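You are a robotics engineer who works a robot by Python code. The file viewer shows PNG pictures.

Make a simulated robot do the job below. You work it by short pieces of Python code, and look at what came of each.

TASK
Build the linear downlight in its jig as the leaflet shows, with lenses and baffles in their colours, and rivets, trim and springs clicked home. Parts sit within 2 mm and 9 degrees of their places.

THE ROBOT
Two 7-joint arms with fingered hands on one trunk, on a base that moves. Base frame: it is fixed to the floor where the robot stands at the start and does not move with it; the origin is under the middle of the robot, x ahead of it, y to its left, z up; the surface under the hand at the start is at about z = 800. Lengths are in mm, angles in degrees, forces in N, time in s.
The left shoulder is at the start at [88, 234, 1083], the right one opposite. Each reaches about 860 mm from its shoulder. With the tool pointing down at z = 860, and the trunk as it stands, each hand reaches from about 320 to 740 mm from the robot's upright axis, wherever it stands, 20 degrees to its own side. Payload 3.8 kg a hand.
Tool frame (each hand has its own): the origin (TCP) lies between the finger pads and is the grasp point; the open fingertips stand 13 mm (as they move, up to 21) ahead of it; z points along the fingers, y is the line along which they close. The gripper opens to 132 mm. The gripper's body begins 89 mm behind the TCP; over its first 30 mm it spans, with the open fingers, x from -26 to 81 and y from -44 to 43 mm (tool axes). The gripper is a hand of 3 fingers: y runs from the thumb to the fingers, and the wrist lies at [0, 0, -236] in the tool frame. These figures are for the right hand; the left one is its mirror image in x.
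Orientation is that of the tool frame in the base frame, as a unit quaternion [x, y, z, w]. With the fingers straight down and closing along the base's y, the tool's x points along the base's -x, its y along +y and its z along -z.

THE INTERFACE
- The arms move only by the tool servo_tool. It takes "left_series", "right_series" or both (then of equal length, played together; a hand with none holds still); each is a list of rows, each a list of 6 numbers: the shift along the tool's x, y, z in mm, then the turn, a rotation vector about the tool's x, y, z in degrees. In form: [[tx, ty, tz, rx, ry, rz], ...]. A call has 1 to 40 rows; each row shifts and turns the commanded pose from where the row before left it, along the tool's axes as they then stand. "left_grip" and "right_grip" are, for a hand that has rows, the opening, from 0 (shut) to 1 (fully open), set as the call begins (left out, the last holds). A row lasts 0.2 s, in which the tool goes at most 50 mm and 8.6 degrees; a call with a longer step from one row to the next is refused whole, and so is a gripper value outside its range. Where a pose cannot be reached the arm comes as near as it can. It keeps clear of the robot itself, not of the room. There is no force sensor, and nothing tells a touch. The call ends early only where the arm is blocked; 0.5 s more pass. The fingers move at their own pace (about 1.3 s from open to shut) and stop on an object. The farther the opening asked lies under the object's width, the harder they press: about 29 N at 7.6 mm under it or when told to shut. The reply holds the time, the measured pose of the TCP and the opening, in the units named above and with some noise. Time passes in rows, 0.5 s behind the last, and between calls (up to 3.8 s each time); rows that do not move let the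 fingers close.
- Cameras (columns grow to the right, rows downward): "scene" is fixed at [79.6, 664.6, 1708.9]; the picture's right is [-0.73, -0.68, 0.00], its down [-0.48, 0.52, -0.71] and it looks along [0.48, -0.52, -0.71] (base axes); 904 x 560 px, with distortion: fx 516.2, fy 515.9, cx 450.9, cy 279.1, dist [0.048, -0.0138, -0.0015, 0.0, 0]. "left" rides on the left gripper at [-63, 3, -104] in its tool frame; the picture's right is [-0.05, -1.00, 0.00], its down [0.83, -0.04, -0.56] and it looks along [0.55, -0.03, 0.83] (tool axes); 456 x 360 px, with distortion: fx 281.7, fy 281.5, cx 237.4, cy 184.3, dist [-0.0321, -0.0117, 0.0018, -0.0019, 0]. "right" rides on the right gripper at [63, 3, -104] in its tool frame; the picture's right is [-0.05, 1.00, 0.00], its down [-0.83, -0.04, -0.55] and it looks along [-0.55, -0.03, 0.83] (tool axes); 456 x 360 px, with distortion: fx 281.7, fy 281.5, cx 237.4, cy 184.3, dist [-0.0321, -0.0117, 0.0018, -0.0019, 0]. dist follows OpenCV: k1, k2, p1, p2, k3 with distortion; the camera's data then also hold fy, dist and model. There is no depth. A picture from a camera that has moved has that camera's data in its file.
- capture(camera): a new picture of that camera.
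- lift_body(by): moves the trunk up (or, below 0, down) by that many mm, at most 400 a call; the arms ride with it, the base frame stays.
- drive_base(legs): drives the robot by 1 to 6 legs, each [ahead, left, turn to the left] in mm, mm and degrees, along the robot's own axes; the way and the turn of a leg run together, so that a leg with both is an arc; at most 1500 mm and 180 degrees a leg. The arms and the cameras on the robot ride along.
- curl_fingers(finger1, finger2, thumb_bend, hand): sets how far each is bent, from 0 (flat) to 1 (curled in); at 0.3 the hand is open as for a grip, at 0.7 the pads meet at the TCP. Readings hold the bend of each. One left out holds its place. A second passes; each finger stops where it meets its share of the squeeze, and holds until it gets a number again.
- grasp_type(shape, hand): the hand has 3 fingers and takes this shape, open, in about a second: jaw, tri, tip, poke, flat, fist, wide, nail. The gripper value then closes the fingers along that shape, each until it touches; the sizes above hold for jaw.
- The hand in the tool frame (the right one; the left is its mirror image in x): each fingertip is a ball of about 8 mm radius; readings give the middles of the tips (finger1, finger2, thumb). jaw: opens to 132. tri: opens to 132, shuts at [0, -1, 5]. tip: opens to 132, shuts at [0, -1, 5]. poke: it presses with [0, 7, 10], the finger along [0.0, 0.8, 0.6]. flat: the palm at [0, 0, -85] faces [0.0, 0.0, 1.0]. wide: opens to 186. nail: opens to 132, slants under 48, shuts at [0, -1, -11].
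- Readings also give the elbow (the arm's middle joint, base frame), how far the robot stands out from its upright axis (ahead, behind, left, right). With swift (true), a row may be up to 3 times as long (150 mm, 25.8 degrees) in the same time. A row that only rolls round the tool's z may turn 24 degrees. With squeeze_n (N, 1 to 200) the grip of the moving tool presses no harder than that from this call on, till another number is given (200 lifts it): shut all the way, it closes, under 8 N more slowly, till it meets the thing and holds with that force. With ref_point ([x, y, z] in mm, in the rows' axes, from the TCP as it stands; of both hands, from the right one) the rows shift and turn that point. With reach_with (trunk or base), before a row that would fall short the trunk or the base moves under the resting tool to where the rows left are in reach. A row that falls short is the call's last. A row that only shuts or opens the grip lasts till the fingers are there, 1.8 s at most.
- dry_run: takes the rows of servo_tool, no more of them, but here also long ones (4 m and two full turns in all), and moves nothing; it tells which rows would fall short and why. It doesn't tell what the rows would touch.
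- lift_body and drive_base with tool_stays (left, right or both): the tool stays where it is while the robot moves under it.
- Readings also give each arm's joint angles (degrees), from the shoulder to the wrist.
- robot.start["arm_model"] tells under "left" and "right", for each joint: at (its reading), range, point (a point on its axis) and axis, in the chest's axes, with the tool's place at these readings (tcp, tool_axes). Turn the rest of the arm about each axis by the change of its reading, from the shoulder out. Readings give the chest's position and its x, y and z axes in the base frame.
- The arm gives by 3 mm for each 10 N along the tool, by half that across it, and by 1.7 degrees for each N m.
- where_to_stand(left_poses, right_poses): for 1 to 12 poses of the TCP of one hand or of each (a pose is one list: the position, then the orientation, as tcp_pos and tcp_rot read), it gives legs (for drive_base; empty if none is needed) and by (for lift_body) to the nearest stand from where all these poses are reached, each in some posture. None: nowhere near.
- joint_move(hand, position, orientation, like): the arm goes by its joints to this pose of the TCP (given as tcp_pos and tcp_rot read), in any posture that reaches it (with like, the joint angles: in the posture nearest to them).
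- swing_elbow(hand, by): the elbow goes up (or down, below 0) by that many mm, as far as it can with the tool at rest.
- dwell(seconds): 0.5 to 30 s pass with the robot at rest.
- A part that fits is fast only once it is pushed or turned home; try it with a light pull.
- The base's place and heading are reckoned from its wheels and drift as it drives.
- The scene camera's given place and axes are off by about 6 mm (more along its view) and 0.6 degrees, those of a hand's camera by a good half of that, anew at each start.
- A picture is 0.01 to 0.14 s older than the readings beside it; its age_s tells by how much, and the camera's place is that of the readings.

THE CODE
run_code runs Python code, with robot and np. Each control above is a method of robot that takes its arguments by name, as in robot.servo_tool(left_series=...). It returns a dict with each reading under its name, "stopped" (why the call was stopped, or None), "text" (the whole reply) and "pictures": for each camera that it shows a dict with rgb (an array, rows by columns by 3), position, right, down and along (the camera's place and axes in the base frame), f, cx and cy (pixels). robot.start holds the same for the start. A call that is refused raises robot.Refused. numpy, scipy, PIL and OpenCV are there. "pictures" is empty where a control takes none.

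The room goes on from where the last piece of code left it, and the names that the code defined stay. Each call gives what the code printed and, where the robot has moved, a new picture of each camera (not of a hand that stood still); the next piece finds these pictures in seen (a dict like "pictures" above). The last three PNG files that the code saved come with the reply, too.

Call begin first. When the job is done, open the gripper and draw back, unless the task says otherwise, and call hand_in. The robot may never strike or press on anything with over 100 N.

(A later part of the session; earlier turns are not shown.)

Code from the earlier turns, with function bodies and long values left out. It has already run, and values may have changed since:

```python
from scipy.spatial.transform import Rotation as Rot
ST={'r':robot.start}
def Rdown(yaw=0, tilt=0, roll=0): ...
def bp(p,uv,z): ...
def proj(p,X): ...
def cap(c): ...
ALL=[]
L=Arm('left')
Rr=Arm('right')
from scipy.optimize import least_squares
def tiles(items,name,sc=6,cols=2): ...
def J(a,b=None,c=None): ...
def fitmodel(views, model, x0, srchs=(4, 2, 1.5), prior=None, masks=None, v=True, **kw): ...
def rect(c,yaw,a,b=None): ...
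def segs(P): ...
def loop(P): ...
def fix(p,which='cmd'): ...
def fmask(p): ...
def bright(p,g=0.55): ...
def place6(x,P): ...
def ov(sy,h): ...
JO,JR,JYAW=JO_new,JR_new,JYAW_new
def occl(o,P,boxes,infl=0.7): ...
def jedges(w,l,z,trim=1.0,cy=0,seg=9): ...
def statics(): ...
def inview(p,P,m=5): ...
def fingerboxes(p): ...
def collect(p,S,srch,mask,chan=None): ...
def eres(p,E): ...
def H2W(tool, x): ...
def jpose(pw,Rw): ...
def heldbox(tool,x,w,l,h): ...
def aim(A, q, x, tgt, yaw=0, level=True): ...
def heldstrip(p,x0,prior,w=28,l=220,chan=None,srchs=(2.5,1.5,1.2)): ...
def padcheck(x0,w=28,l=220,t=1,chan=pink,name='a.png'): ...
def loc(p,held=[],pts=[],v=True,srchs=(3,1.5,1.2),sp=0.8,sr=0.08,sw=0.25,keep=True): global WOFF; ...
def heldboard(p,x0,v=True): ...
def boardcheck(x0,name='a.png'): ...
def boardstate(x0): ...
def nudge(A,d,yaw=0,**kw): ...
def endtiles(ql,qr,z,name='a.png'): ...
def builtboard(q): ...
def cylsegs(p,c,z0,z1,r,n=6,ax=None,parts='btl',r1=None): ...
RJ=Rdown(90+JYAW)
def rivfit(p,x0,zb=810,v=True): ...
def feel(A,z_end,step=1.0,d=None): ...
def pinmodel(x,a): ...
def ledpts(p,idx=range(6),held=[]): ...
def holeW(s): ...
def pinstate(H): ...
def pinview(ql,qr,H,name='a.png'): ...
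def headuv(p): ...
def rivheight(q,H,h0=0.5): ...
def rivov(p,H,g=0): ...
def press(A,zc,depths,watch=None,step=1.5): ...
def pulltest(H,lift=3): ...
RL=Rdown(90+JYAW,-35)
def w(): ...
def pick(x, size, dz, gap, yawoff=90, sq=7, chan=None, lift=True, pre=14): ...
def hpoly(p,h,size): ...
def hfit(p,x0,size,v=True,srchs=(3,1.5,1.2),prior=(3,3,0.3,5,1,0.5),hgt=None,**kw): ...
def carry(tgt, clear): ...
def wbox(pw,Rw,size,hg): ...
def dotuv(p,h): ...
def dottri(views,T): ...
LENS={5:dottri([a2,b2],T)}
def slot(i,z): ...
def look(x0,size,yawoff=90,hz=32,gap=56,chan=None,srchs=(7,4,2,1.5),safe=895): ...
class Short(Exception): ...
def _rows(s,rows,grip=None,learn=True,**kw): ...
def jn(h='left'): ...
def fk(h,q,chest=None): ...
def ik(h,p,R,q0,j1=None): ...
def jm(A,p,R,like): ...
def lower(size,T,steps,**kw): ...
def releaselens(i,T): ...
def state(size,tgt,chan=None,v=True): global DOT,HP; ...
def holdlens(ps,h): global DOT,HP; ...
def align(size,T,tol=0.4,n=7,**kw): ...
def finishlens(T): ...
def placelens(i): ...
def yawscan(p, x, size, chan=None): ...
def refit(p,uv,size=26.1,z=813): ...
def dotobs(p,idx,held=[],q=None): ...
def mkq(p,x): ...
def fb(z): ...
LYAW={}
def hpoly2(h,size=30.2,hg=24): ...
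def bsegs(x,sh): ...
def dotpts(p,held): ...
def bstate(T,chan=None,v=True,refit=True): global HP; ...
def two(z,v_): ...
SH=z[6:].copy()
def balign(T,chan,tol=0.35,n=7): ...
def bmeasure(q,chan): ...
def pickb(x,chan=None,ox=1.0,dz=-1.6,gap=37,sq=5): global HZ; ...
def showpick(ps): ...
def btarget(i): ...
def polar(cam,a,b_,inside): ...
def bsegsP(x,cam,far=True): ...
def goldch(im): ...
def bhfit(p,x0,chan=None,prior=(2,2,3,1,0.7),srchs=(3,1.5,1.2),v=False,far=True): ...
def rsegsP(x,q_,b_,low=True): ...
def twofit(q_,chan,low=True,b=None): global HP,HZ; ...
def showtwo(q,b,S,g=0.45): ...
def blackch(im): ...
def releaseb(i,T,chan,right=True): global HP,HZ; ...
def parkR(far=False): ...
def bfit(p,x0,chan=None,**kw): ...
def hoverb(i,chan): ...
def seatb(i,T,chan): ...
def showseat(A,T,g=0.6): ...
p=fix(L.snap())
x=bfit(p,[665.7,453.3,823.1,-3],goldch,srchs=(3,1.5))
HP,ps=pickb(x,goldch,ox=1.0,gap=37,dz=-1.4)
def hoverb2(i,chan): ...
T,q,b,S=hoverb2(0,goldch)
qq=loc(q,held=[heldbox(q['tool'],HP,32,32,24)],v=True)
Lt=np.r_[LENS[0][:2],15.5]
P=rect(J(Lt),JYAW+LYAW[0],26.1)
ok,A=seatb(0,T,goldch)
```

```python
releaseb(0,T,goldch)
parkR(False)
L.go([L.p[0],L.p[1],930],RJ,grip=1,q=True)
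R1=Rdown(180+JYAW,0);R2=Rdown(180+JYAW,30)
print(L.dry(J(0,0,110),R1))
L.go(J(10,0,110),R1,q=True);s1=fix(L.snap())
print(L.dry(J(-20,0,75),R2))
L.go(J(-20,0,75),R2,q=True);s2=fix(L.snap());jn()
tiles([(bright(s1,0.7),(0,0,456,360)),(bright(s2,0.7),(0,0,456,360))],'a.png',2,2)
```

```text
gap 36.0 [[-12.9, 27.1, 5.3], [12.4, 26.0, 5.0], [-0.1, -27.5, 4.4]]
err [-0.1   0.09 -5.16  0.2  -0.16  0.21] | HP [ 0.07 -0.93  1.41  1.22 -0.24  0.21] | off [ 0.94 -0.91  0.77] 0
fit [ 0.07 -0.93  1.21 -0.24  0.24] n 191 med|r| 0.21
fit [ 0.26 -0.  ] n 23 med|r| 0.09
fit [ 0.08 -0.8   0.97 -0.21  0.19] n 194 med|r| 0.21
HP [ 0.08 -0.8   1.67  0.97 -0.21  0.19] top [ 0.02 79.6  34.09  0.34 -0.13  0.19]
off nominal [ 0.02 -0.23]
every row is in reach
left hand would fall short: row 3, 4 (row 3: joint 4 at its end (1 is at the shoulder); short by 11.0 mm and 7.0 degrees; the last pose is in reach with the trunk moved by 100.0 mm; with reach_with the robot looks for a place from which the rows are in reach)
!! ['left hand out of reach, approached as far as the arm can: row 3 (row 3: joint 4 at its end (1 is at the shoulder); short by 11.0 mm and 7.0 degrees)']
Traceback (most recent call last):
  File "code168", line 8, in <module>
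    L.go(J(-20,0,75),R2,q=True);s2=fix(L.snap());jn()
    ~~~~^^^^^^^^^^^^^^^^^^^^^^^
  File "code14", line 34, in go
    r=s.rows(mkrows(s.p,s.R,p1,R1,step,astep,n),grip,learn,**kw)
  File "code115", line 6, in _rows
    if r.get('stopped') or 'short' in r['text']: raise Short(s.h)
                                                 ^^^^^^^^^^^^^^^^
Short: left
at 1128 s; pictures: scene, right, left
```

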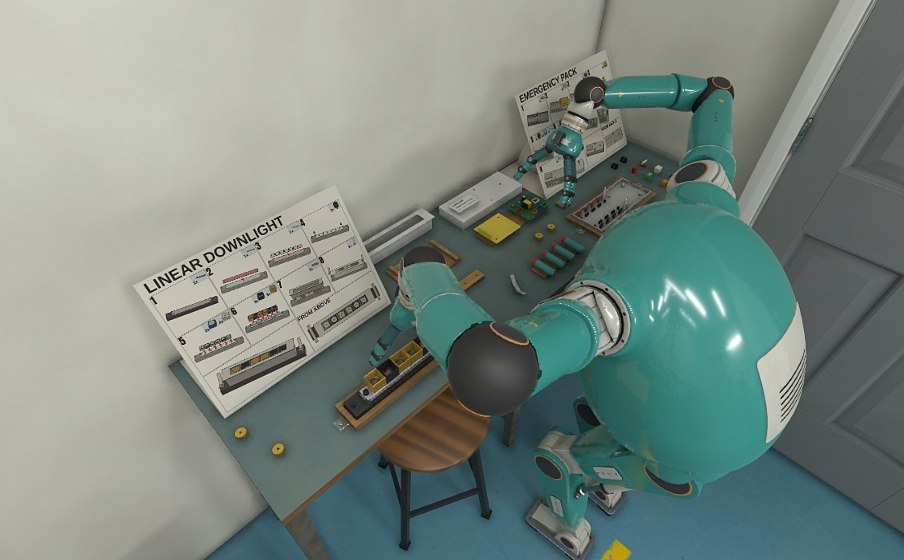

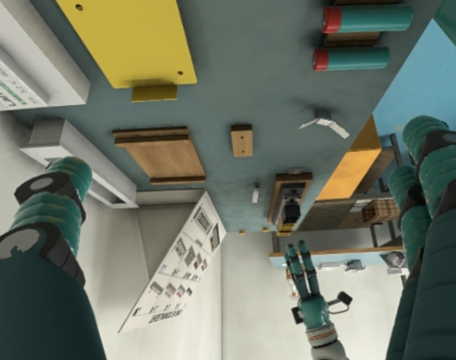

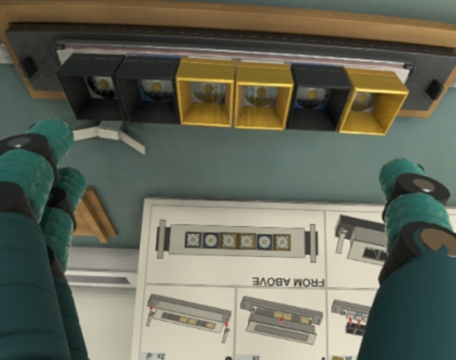

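```python
L.go(J(10,0,120),R1,q=True);L.go(J(20,-100,140),RJ,q=True);jn()
L.go([650,30,980],RJ,q=True);jn()
jm(L,np.array([700,20,980.]),RJ,ST['r']['left_joint angles'])
L.grip(62,n=3)
L.go([800,15,960],RJ);t1=fix(L.snap());jn()
tiles([(bright(t1,0.8),(0,0,456,360))],'a.png',3,1)
```

```text
[82.8, 84.2, -30.0, 131.3, -71.7, 106.3, 68.1] [462.8, 425.7, 1116.2]
[112.4, 61.0, -58.3, 113.7, -75.3, 103.0, 78.0] [574.9, 310.0, 1143.7]
l cmd [700.  20. 980.] meas-cmd [ 0.   1.  -1.1] rot [ 0.17  0.48 -0.14] gap 131.8 t 1134.7
[119.6, 58.7, -68.6, 101.7, -75.3, 98.7, 68.8] [581.9, 288.8, 1165.8]
gap 62.5 [[-12.7, 39.5, 4.8], [11.8, 39.0, 4.7], [-0.1, -40.7, 3.7]]
l cmd [800.01  14.96 959.95] meas-cmd [ 0.29 -0.46 -0.55] rot [ 0.    0.15 -0.13] gap 62.5 t 1138.1
[119.9, 48.7, -70.9, 76.1, -82.1, 99.2, 52.2] [608.9, 241.1, 1146.4]
at 1139 s; pictures: scene, left, a.png
```

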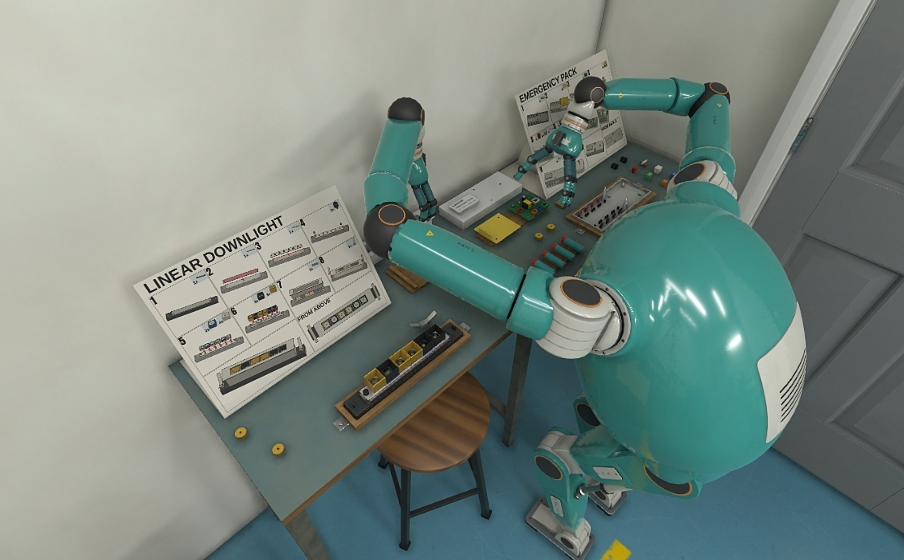

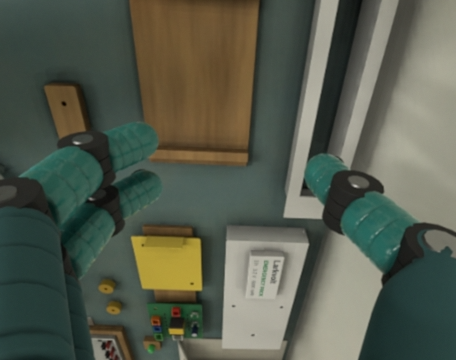

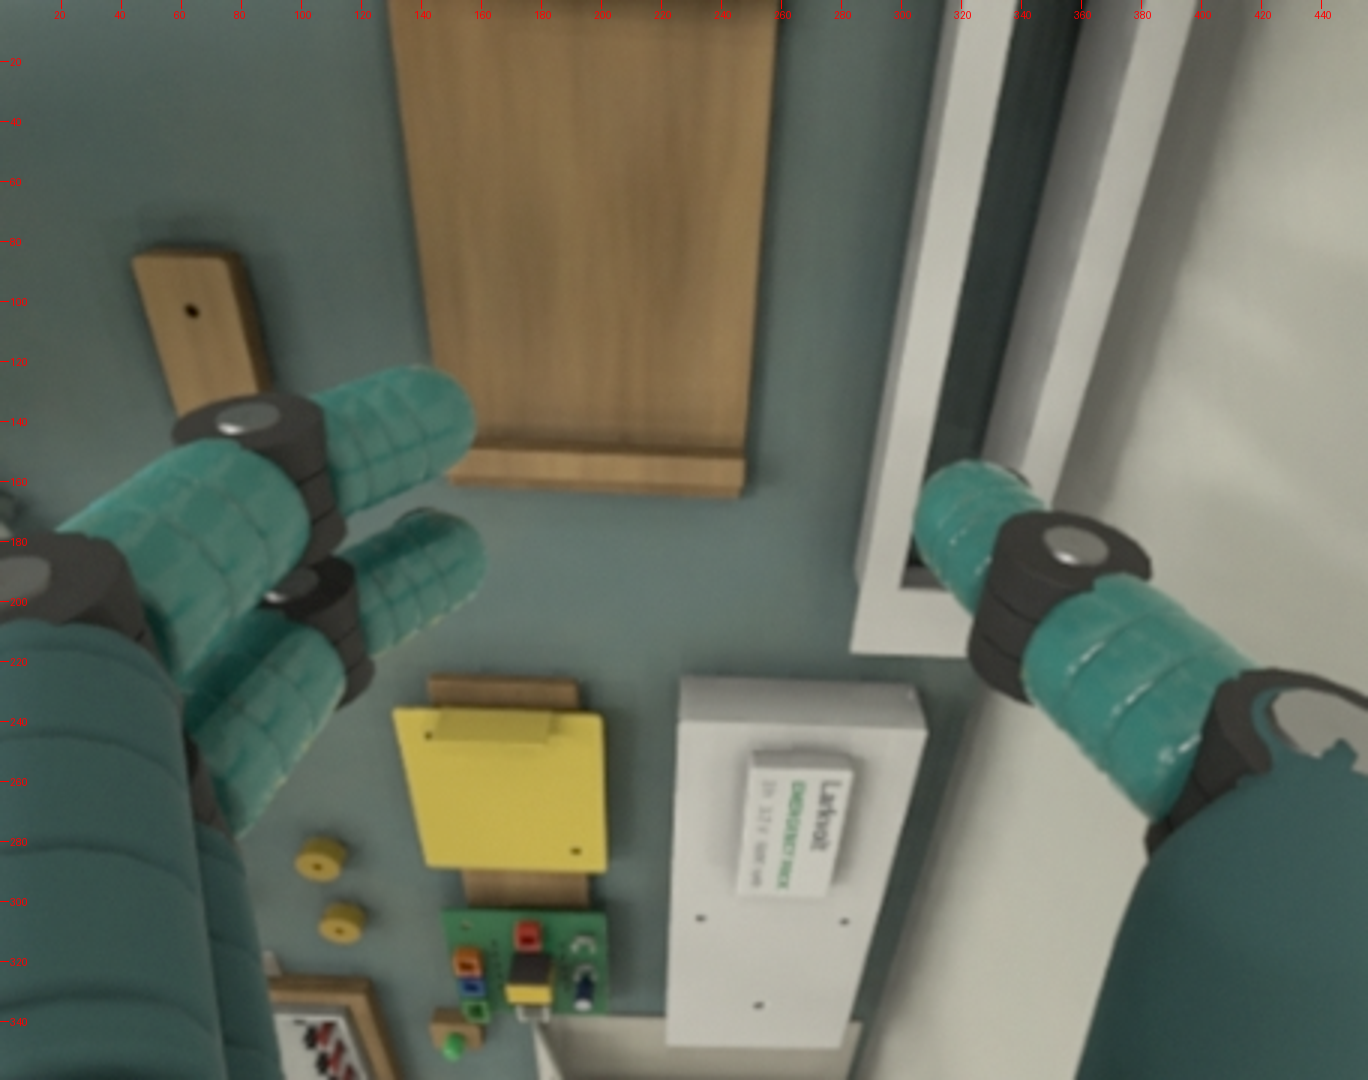

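```python
print(bp(t1,np.array([[318,240],[300,300],[290,335],[402,20],[375,100]]),800))
sc=cap('scene');sc=sc if 'position' in sc else sc['pictures']['scene']
print(bp(sc,np.array([[207,558],[240,531],[268,507]]),0))
TV=[t1]
for y in (55,-45):
    print(L.dry([800,y,930],R1))
    L.go([800,y,930],R1,q=True);TV.append(fix(L.snap()))
jn()
tiles([(bright(t,0.8),(0,0,456,360)) for t in TV[1:]],'a.png',2,2)
```

```text
[[ 908.02 -181.67  800.  ]
 [ 902.09 -310.41  800.  ]
 [ 898.59 -413.56  800.  ]
 [ 937.68   66.8   800.  ]
 [ 932.15   -0.24  800.  ]]
[[972.73 778.58   0.  ]
 [968.55 672.2    0.  ]
 [967.72 573.52   0.  ]]
every row is in reach
every row is in reach
[121.7, 40.3, -76.0, 71.5, -81.4, 94.4, 145.6] [619.0, 190.8, 1138.3]
at 1143 s; pictures: scene, left, a.png
```

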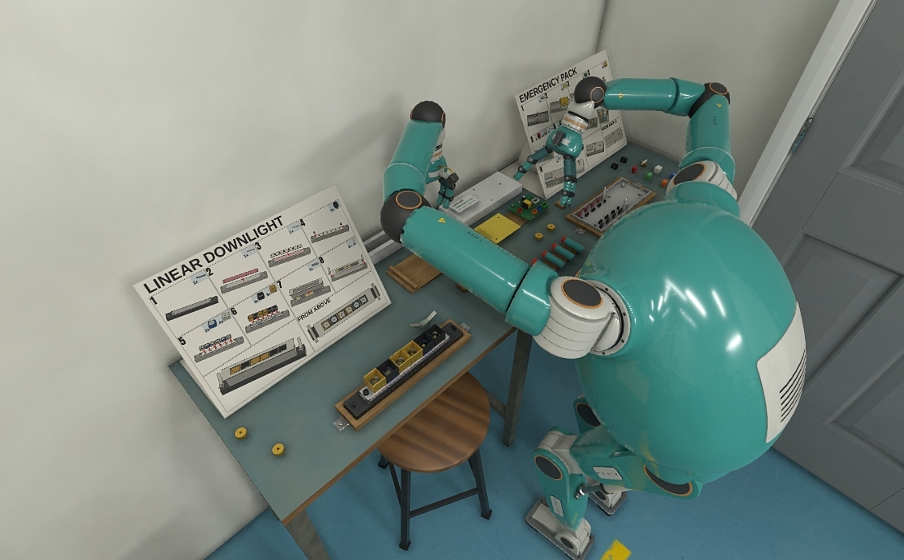

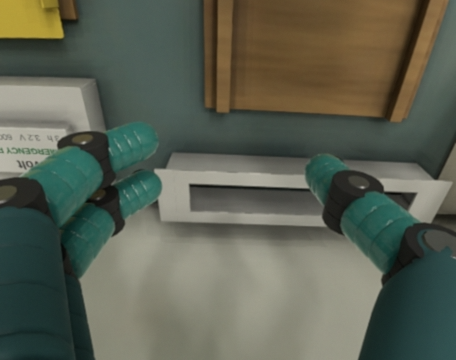

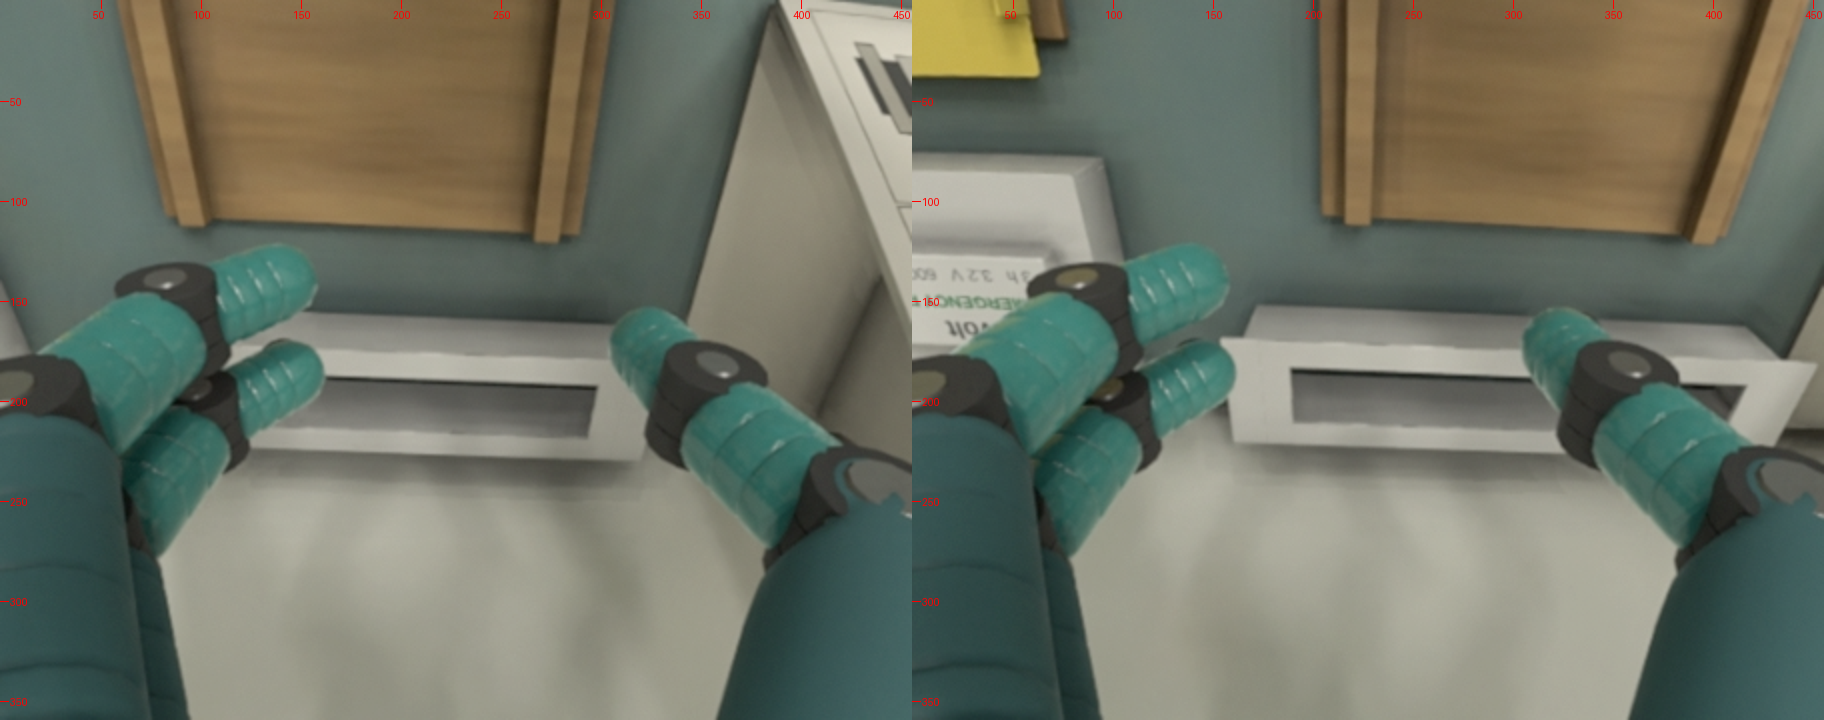

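```python
c=[(k,p) for k,p in enumerate(ALL) if p['hand']=='left' and p['cmd'][0][1]>540]
for k,p in c: print(k,p['cmd'][0])
pp=fix(c[0][1])
tiles([(pp,(330,0,456,70))],'a.png',8,1)
print(bp(pp,np.array([[372,2],[369,20]]),0))
rv=[(k,p) for k,p in enumerate(ALL) if p['hand']=='right'][-1]
def tmodel(x,v_=None,parts='fo'):
    cx,cy,zt,yw,fw,fl,ow,ol=x[:8]
    return segs(rect([cx,cy,zt],yw,fw,fl))+segs(rect([cx,cy,zt],yw,ow,ol))
def split2(S,n=6):
    o=[]
    for a,b_ in S:
        k=max(1,int(np.linalg.norm(b_-a)/40+0.5)) if n else 1
        o+=[(a+(b_-a)*i/k,a+(b_-a)*(i+1)/k) for i in range(k)]
    return o
def tm(x,v_):
    S=tmodel(x);o=[]
    for j,(a,b_) in enumerate(S):
        k=1 if j%2==0 else 6
        o+=[(a+(b_-a)*i/k,a+(b_-a)*(i+1)/k) for i in range(k)]
    return o
xt=fitmodel(TV,tm,[874,15,843,-3,50,243,29,190],srchs=(6,3,1.5),masks=[fmask(t) for t in TV])
tiles([(bright(t,0.8),(0,0,456,360),[loop(rect(xt[:3],xt[3],xt[4],xt[5])),loop(rect(xt[:3],xt[3],xt[6],xt[7]))]) for t in TV],'b.png',2,2)
```

```text
338 [554.97 570.   864.93]
339 [565.89 570.86 830.27]
340 [566.12 570.75 814.8 ]
341 [566.15 570.38 814.8 ]
342 [566.15 570.38 814.8 ]
343 [566.15 570.38 826.8 ]
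[[956.48 637.04   0.  ]
 [958.58 589.26   0.  ]]
fit [875.07  12.62 849.24  -2.45  51.15 230.06  27.1  186.02] n 879 med|r| 0.23
at 1143 s; pictures: a.png, b.png
```

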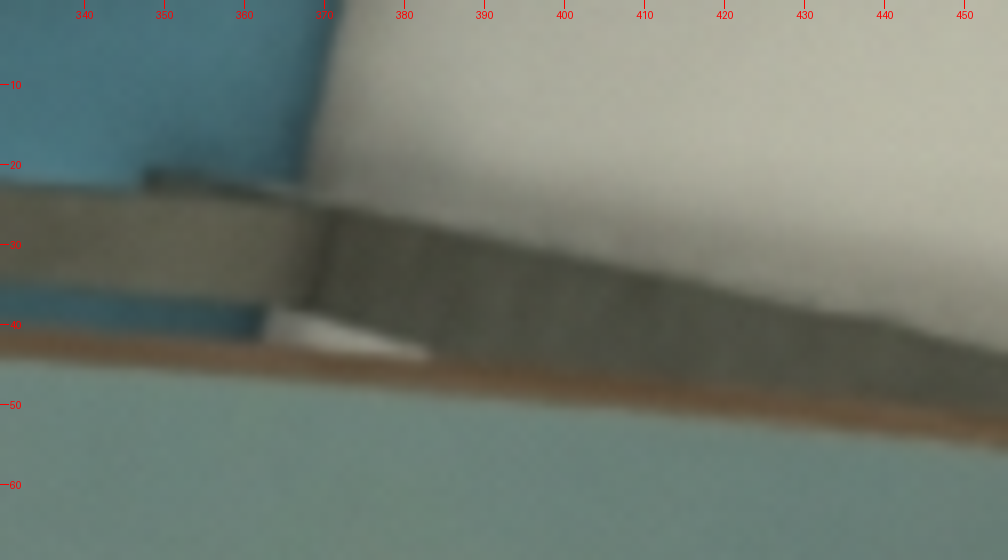

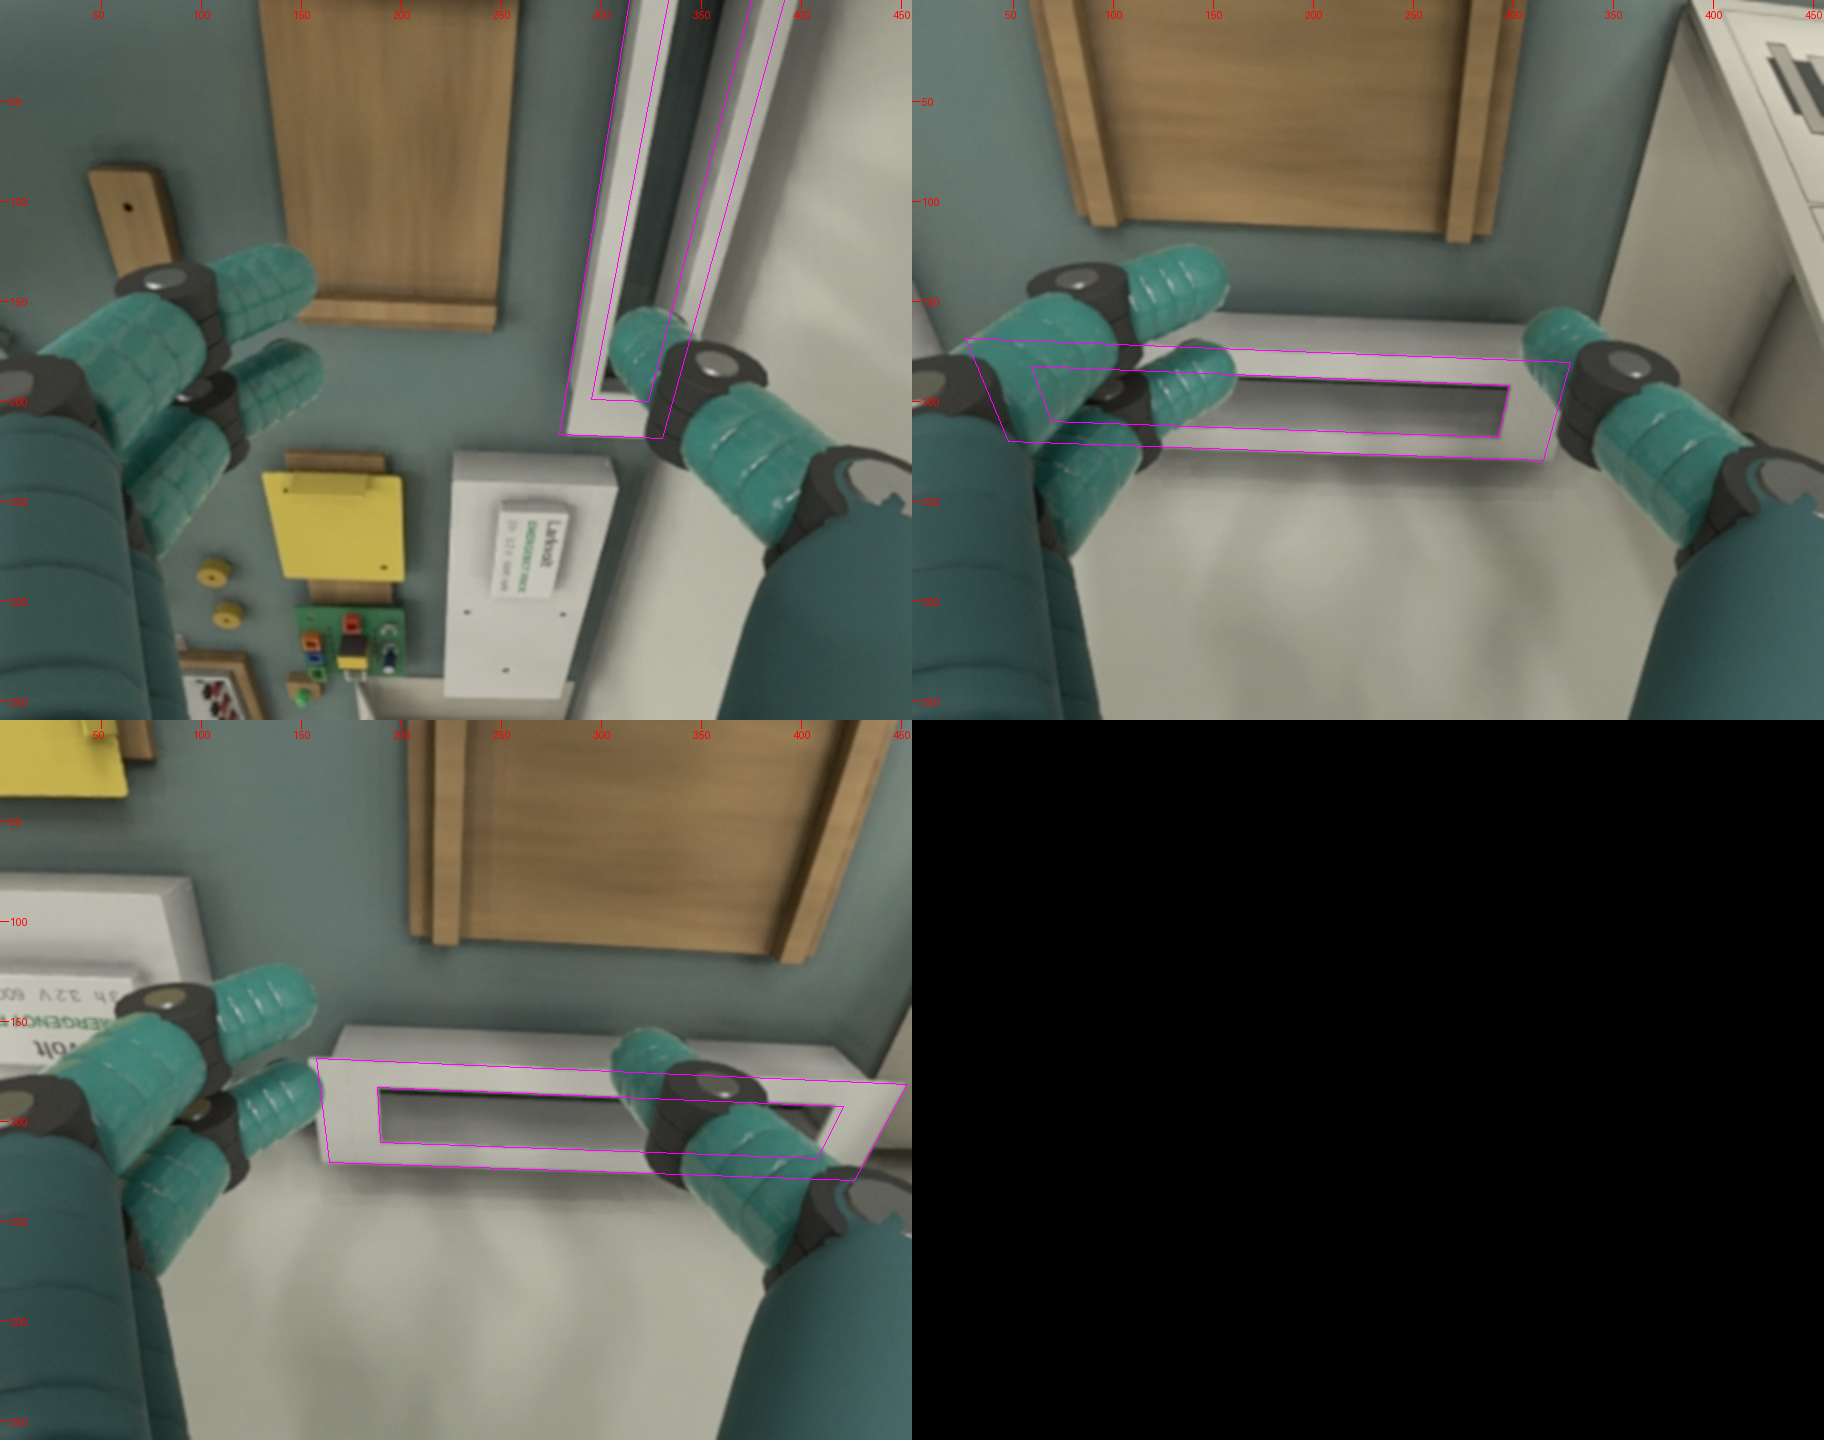

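```python
def tri2(obs):
    X0=bp(obs[0][0],obs[0][1],840);s=least_squares(lambda X:np.concatenate([proj(p,X)-u for p,u in obs]),X0);return s.x,s.fun.round(1)
print(tri2([(TV[1],(298.5,192.5)),(TV[2],(417,192.5))]))
print(tri2([(TV[0],(299,195.5)),(TV[2],(190,183.3))]))
print(tri2([(TV[0],(282.5,217)),(TV[2],(154,168.3))]))
print('rack',tri2([(TV[1],(290,117.5)),(TV[2],(407,117.5))]),tri2([(TV[1],(278.5,121)),(TV[2],(402,121.5))]),tri2([(TV[1],(90,112)),(TV[2],(217,111.5))]))
print('body foot',bp(TV[2],np.array([[173,152.5],[416,163.5]]),800))
print('cover',tri2([(TV[0],(226,239)),(TV[2],(80,87))]))
print('leaflet side',bp(TV[1],np.array([[386,5],[345,160]]),800))
```

```text
(array([870.51, 108.4 , 842.11]), array([ 0. , -0.3, -0. ,  0.3]))
(array([861.95, -79.62, 842.98]), array([-0.3, -0.3, -0.2,  0.3]))
(array([ 848.57, -106.39,  842.6 ]), array([-0.5, -0.5, -0.3,  0.5]))
rack (array([819.96, 101.89, 804.57]), array([ 0., -1., -0.,  1.])) (array([818.49,  90.54, 817.37]), array([ 0. , -0.7, -0. ,  0.7])) (array([812.61, -57.99, 815.3 ]), array([-0. , -0.3, -0. ,  0.3]))
body foot [[ 856.45 -100.44  800.  ]
 [ 866.07  128.86  800.  ]]
cover (array([ 790.82, -155.16,  825.  ]), array([-0.1, -0.1, -0.1,  0.1]))
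leaflet side [[737.95 162.65 800.  ]
 [863.16 159.06 800.  ]]
at 1143 s; pictures: none, as the robot has not moved
```

```python
xt=fitmodel(TV,tm,[880.7,13.6,842.6,-2.6,53,242,29,188.2],srchs=(2.5,1.5,1.2),masks=[fmask(t) for t in TV])
RT=Rdown(180+xt[3],7);Y=Rot.from_euler('z',xt[3],degrees=True)
E=xt[:3]+Y.apply([0,-(xt[5]+xt[7])/4,0]);print(E)
L.grip(42,n=3)
tg=E+[0,0,-2.0]-RT.apply([0,0,4.6]);print(tg,L.dry(tg,RT))
L.go([830,tg[1],920],RT,q=True);L.go(tg+[0,0,30],RT,step=15);jn()
t=fix(L.snap());TV.append(t)
x2=fitmodel([t],lambda x,v_:tm(np.r_[x[:2],xt[2],x[2],xt[4:]],v_),xt[[0,1,3]],srchs=(3,1.5),masks=[fmask(t)])
tiles([(bright(t,0.8),(0,0,456,360),[loop(rect(xt[:3],xt[3],xt[4],xt[5])),loop(rect(xt[:3],xt[3],xt[6],xt[7]))])],'b.png',3,2)
```

```text
fit [881.14  13.22 841.33  -2.45  52.81 243.48  28.48 189.97] n 1066 med|r| 0.21
[876.51 -95.04 841.33]
gap 41.6 [[-11.0, 28.9, 4.7], [10.7, 28.8, 5.1], [0.0, -30.0, 3.6]]
[875.94 -95.02 843.89] every row is in reach
l cmd [875.91 -94.97 873.87] meas-cmd [-0.51  1.27  0.13] rot [-0.18  0.23 -0.2 ] gap 41.8 t 1147.0
[119.9, 24.1, -79.0, 45.4, -88.9, 85.1, 134.6] [622.7, 107.3, 1107.3]
fit [881.05  13.48  -2.33] n 439 med|r| 0.28
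at 1147 s; pictures: scene, left, b.png
```

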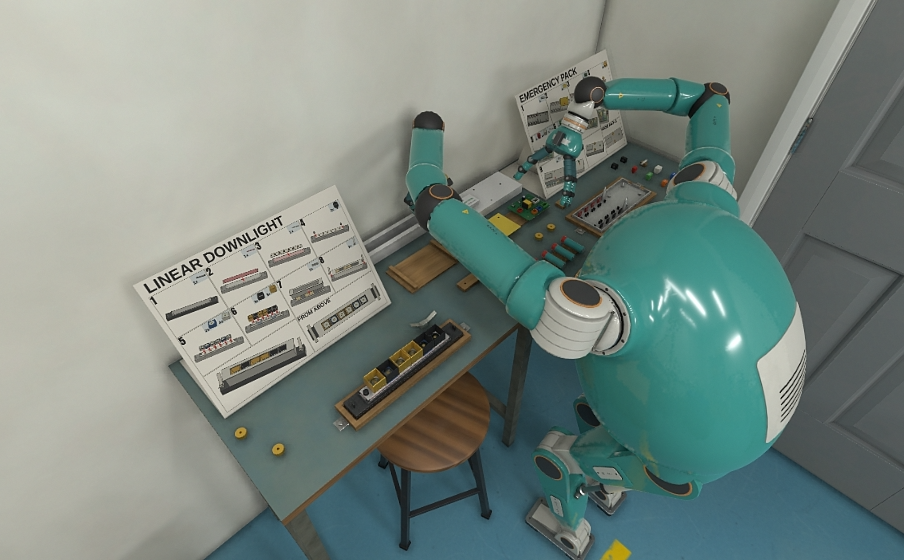

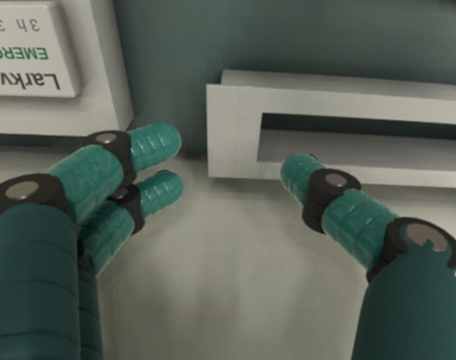

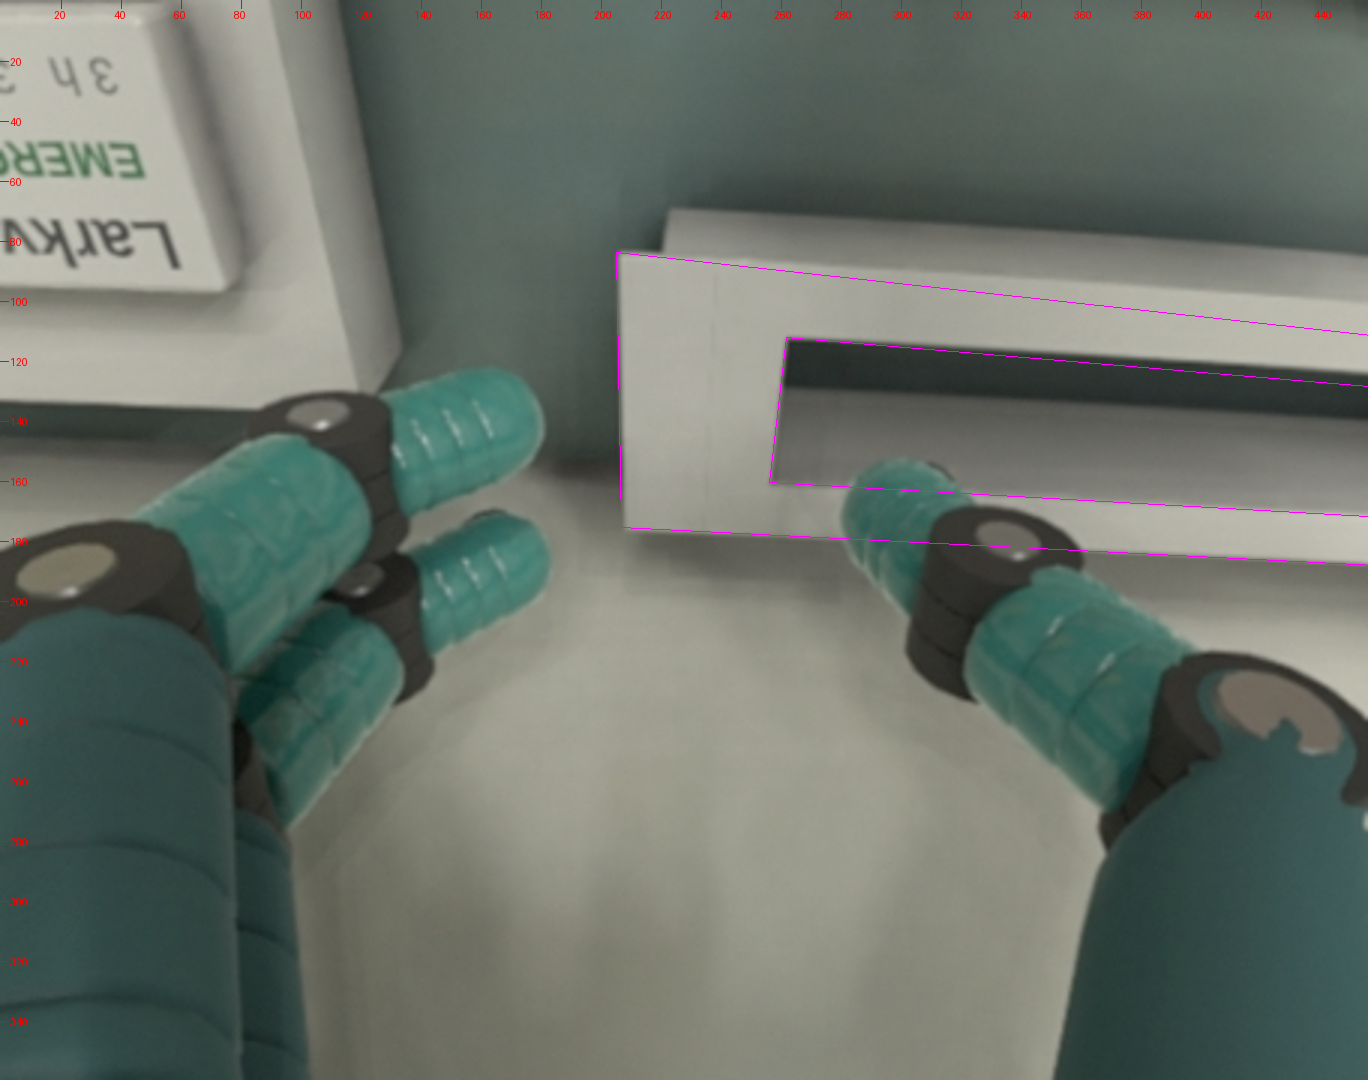

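```python
L.go(tg+[0,0,0.4],RT,step=5,learn=False)
a0=fix(L.snap())
L.grip(0,n=5,squeeze_n=12)
a1=fix(L.snap())
L.by(Y.apply([-8,0,0]),step=1.5,learn=False)
a2=fix(L.snap())
def tfit(t,x0,srchs=(3,1.5)):
    x=fitmodel([t],lambda x,v_:tm(np.r_[x[:2],xt[2],x[2],xt[4:]],v_),x0,srchs=srchs,masks=[fmask(t)]);return x
x2=tfit(a1,x2);x3=tfit(a2,x2+[-8,0,0],(6,3,1.5))
tiles([(bright(a,0.8),(100,60,456,260)) for a in (a0,a1,a2)],'b.png',2.5 if 0 else 2,2)
```

```text
l cmd [875.94 -95.02 844.29] meas-cmd [-0.84 -0.88 -0.49] rot [-0.07  0.12 -0.19] gap 41.8 t 1149.0
gap 17.7 [[-11.6, 15.0, 4.2], [11.8, 15.1, 5.0], [0.1, -15.9, 3.2]]
l cmd [867.95 -94.68 844.29] meas-cmd [-0.65 -0.42 -0.29] rot [ 0.03 -0.11  0.04] gap 17.6 t 1153.6
fit [882.13  14.09  -2.38] n 30 med|r| 0.18
fit [875.75  11.61  -2.4 ] n 121 med|r| 0.37
at 1154 s; pictures: scene, left, b.png
```

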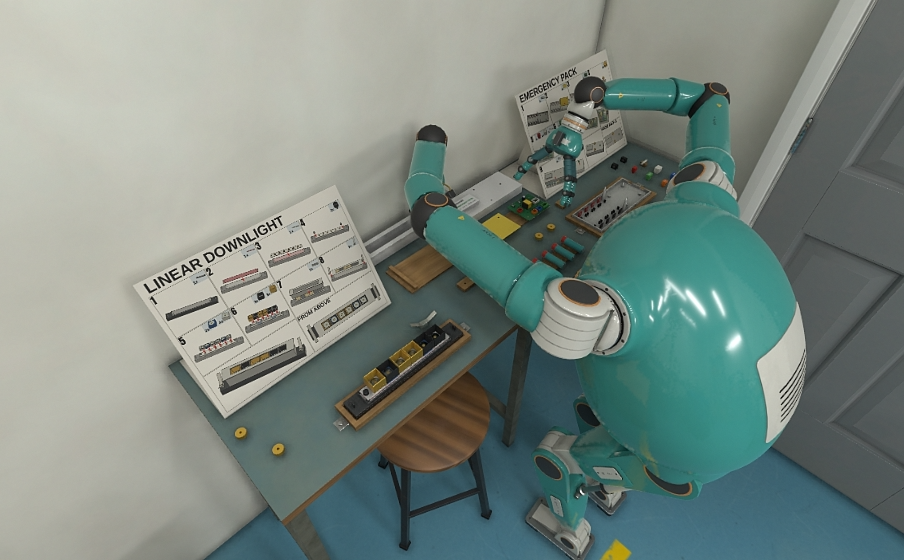

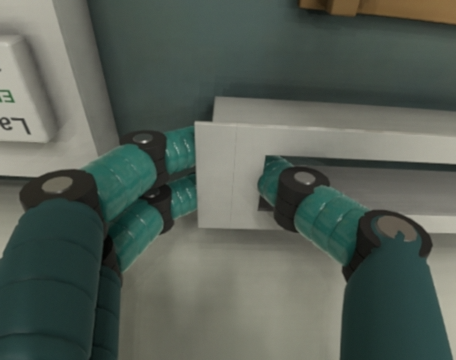

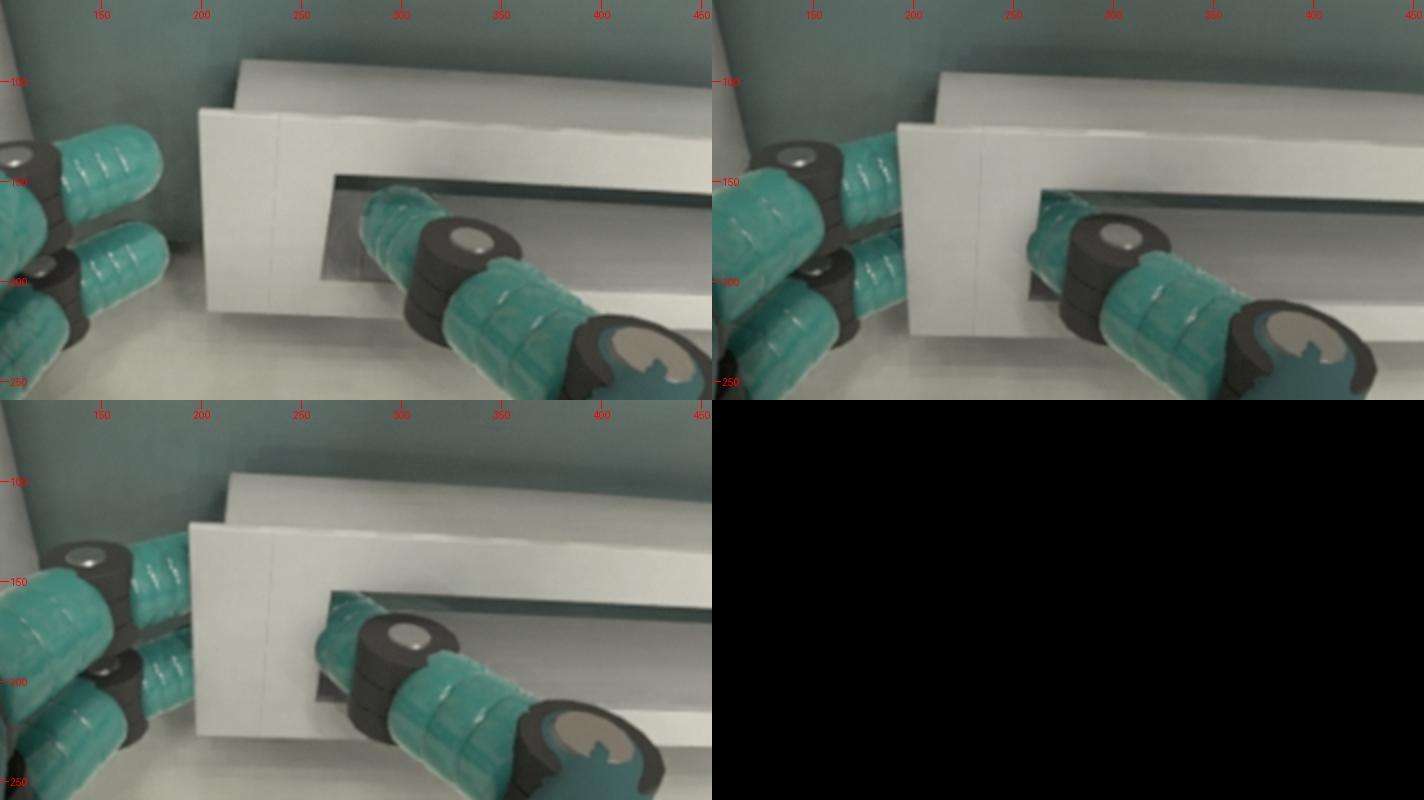

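```python
L.by(Y.apply([-14,0,0])+[0,0,-2],step=1.5,learn=False)
a3=fix(L.snap())
def t6(x,S=None):
    fw,fl,ow,ol=xt[4:8];o=[]
    for P in (rect([0,0,0],0,fw,fl),rect([0,0,0],0,ow,ol)):
        P=place6(x,P)
        for j,(a,b_) in enumerate(segs(P)):
            k=1 if j%2==0 else 8
            o+=[(a+(b_-a)*i/k,a+(b_-a)*(i+1)/k) for i in range(k)]
    return o
def vis(S,p): return [s_ for s_ in S if inview(p,np.array(s_[:2]),2).all()]
# foot line of the near wall, taken on the table, and the flange's near edge
for a in (a0,a1,a2,a3):
    print(a['cmd'][0])
tiles([(bright(a,0.8),(0,0,456,260)) for a in (a2,a3)],'b.png',2,2)
```

```text
l cmd [853.97 -94.08 842.29] meas-cmd [-0.17  1.08 -0.19] rot [-0.09 -0.11  0.15] gap 18.0 t 1156.6
[875.94 -95.02 844.29]
[875.94 -95.02 844.29]
[867.95 -94.68 844.29]
[853.97 -94.08 842.29]
at 1157 s; pictures: scene, left, b.png
```

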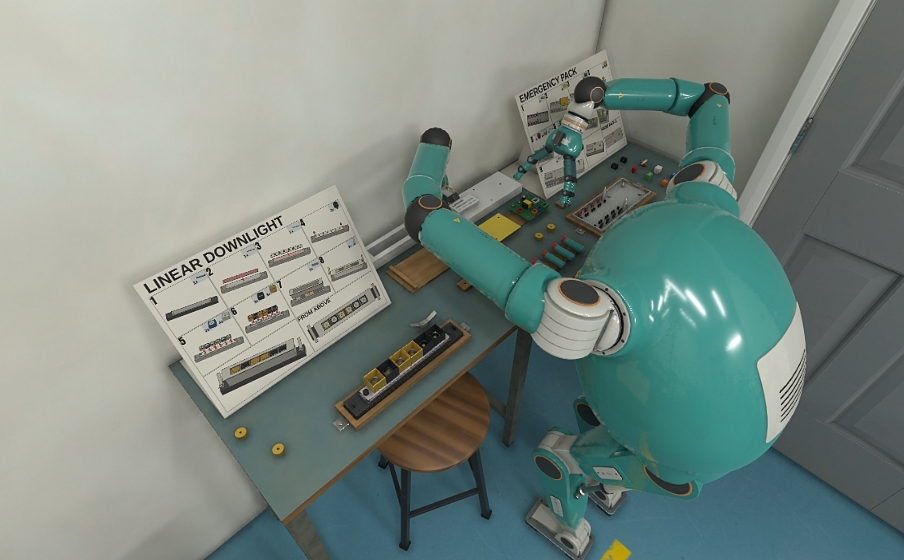

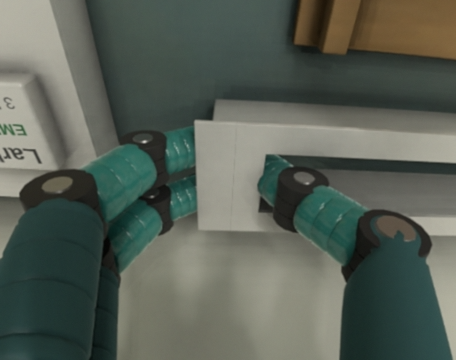

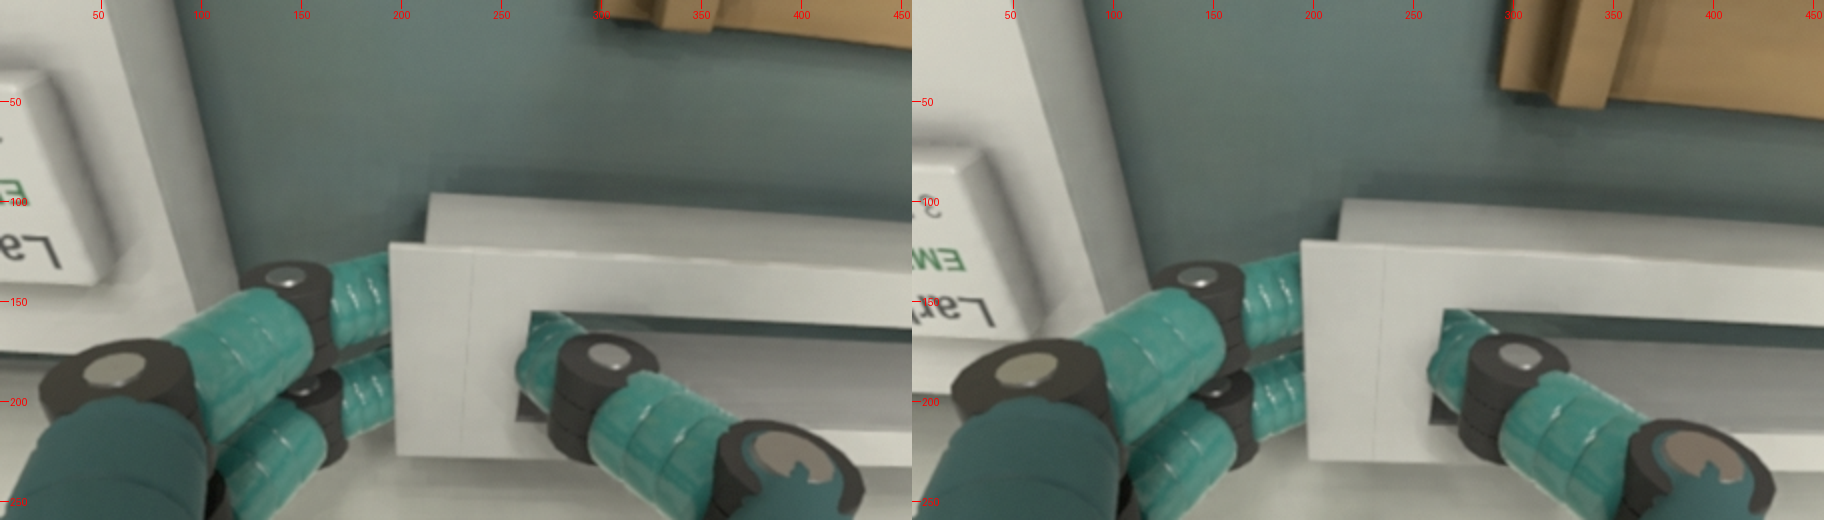

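```python
L.by(Y.apply([-13,0,0]),step=1.5,learn=False)
a4=fix(L.snap())
L.by([0,0,-3],step=1,learn=False)
a5=fix(L.snap())
L.grip(26,n=3);L.grip(40,n=3);a6=fix(L.snap())
L.by([0,0,35],step=6,learn=False)
a7=fix(L.snap())
tiles([(bright(a,0.8),(0,0,456,260)) for a in (a4,a5,a6,a7)],'b.png',2,2)
```

```text
l cmd [840.98 -93.52 842.29] meas-cmd [ 2.12  0.02 -0.49] rot [-0.09 -0.22  0.15] gap 17.6 t 1159.1
l cmd [840.98 -93.52 839.29] meas-cmd [1.22 0.12 1.11] rot [-0.08  0.01  0.04] gap 17.5 t 1160.5
gap 24.2 [[-11.2, 17.5, 5.2], [12.1, 20.9, 3.7], [0.1, -18.9, 4.9]]
gap 40.7 [[-12.1, 27.1, 5.6], [11.3, 28.1, 4.6], [0.2, -28.4, 4.1]]
l cmd [840.98 -93.52 874.29] meas-cmd [ 2.22 -0.08  0.51] rot [ 0.14 -0.23  0.16] gap 40.7 t 1165.8
at 1166 s; pictures: scene, left, b.png
```

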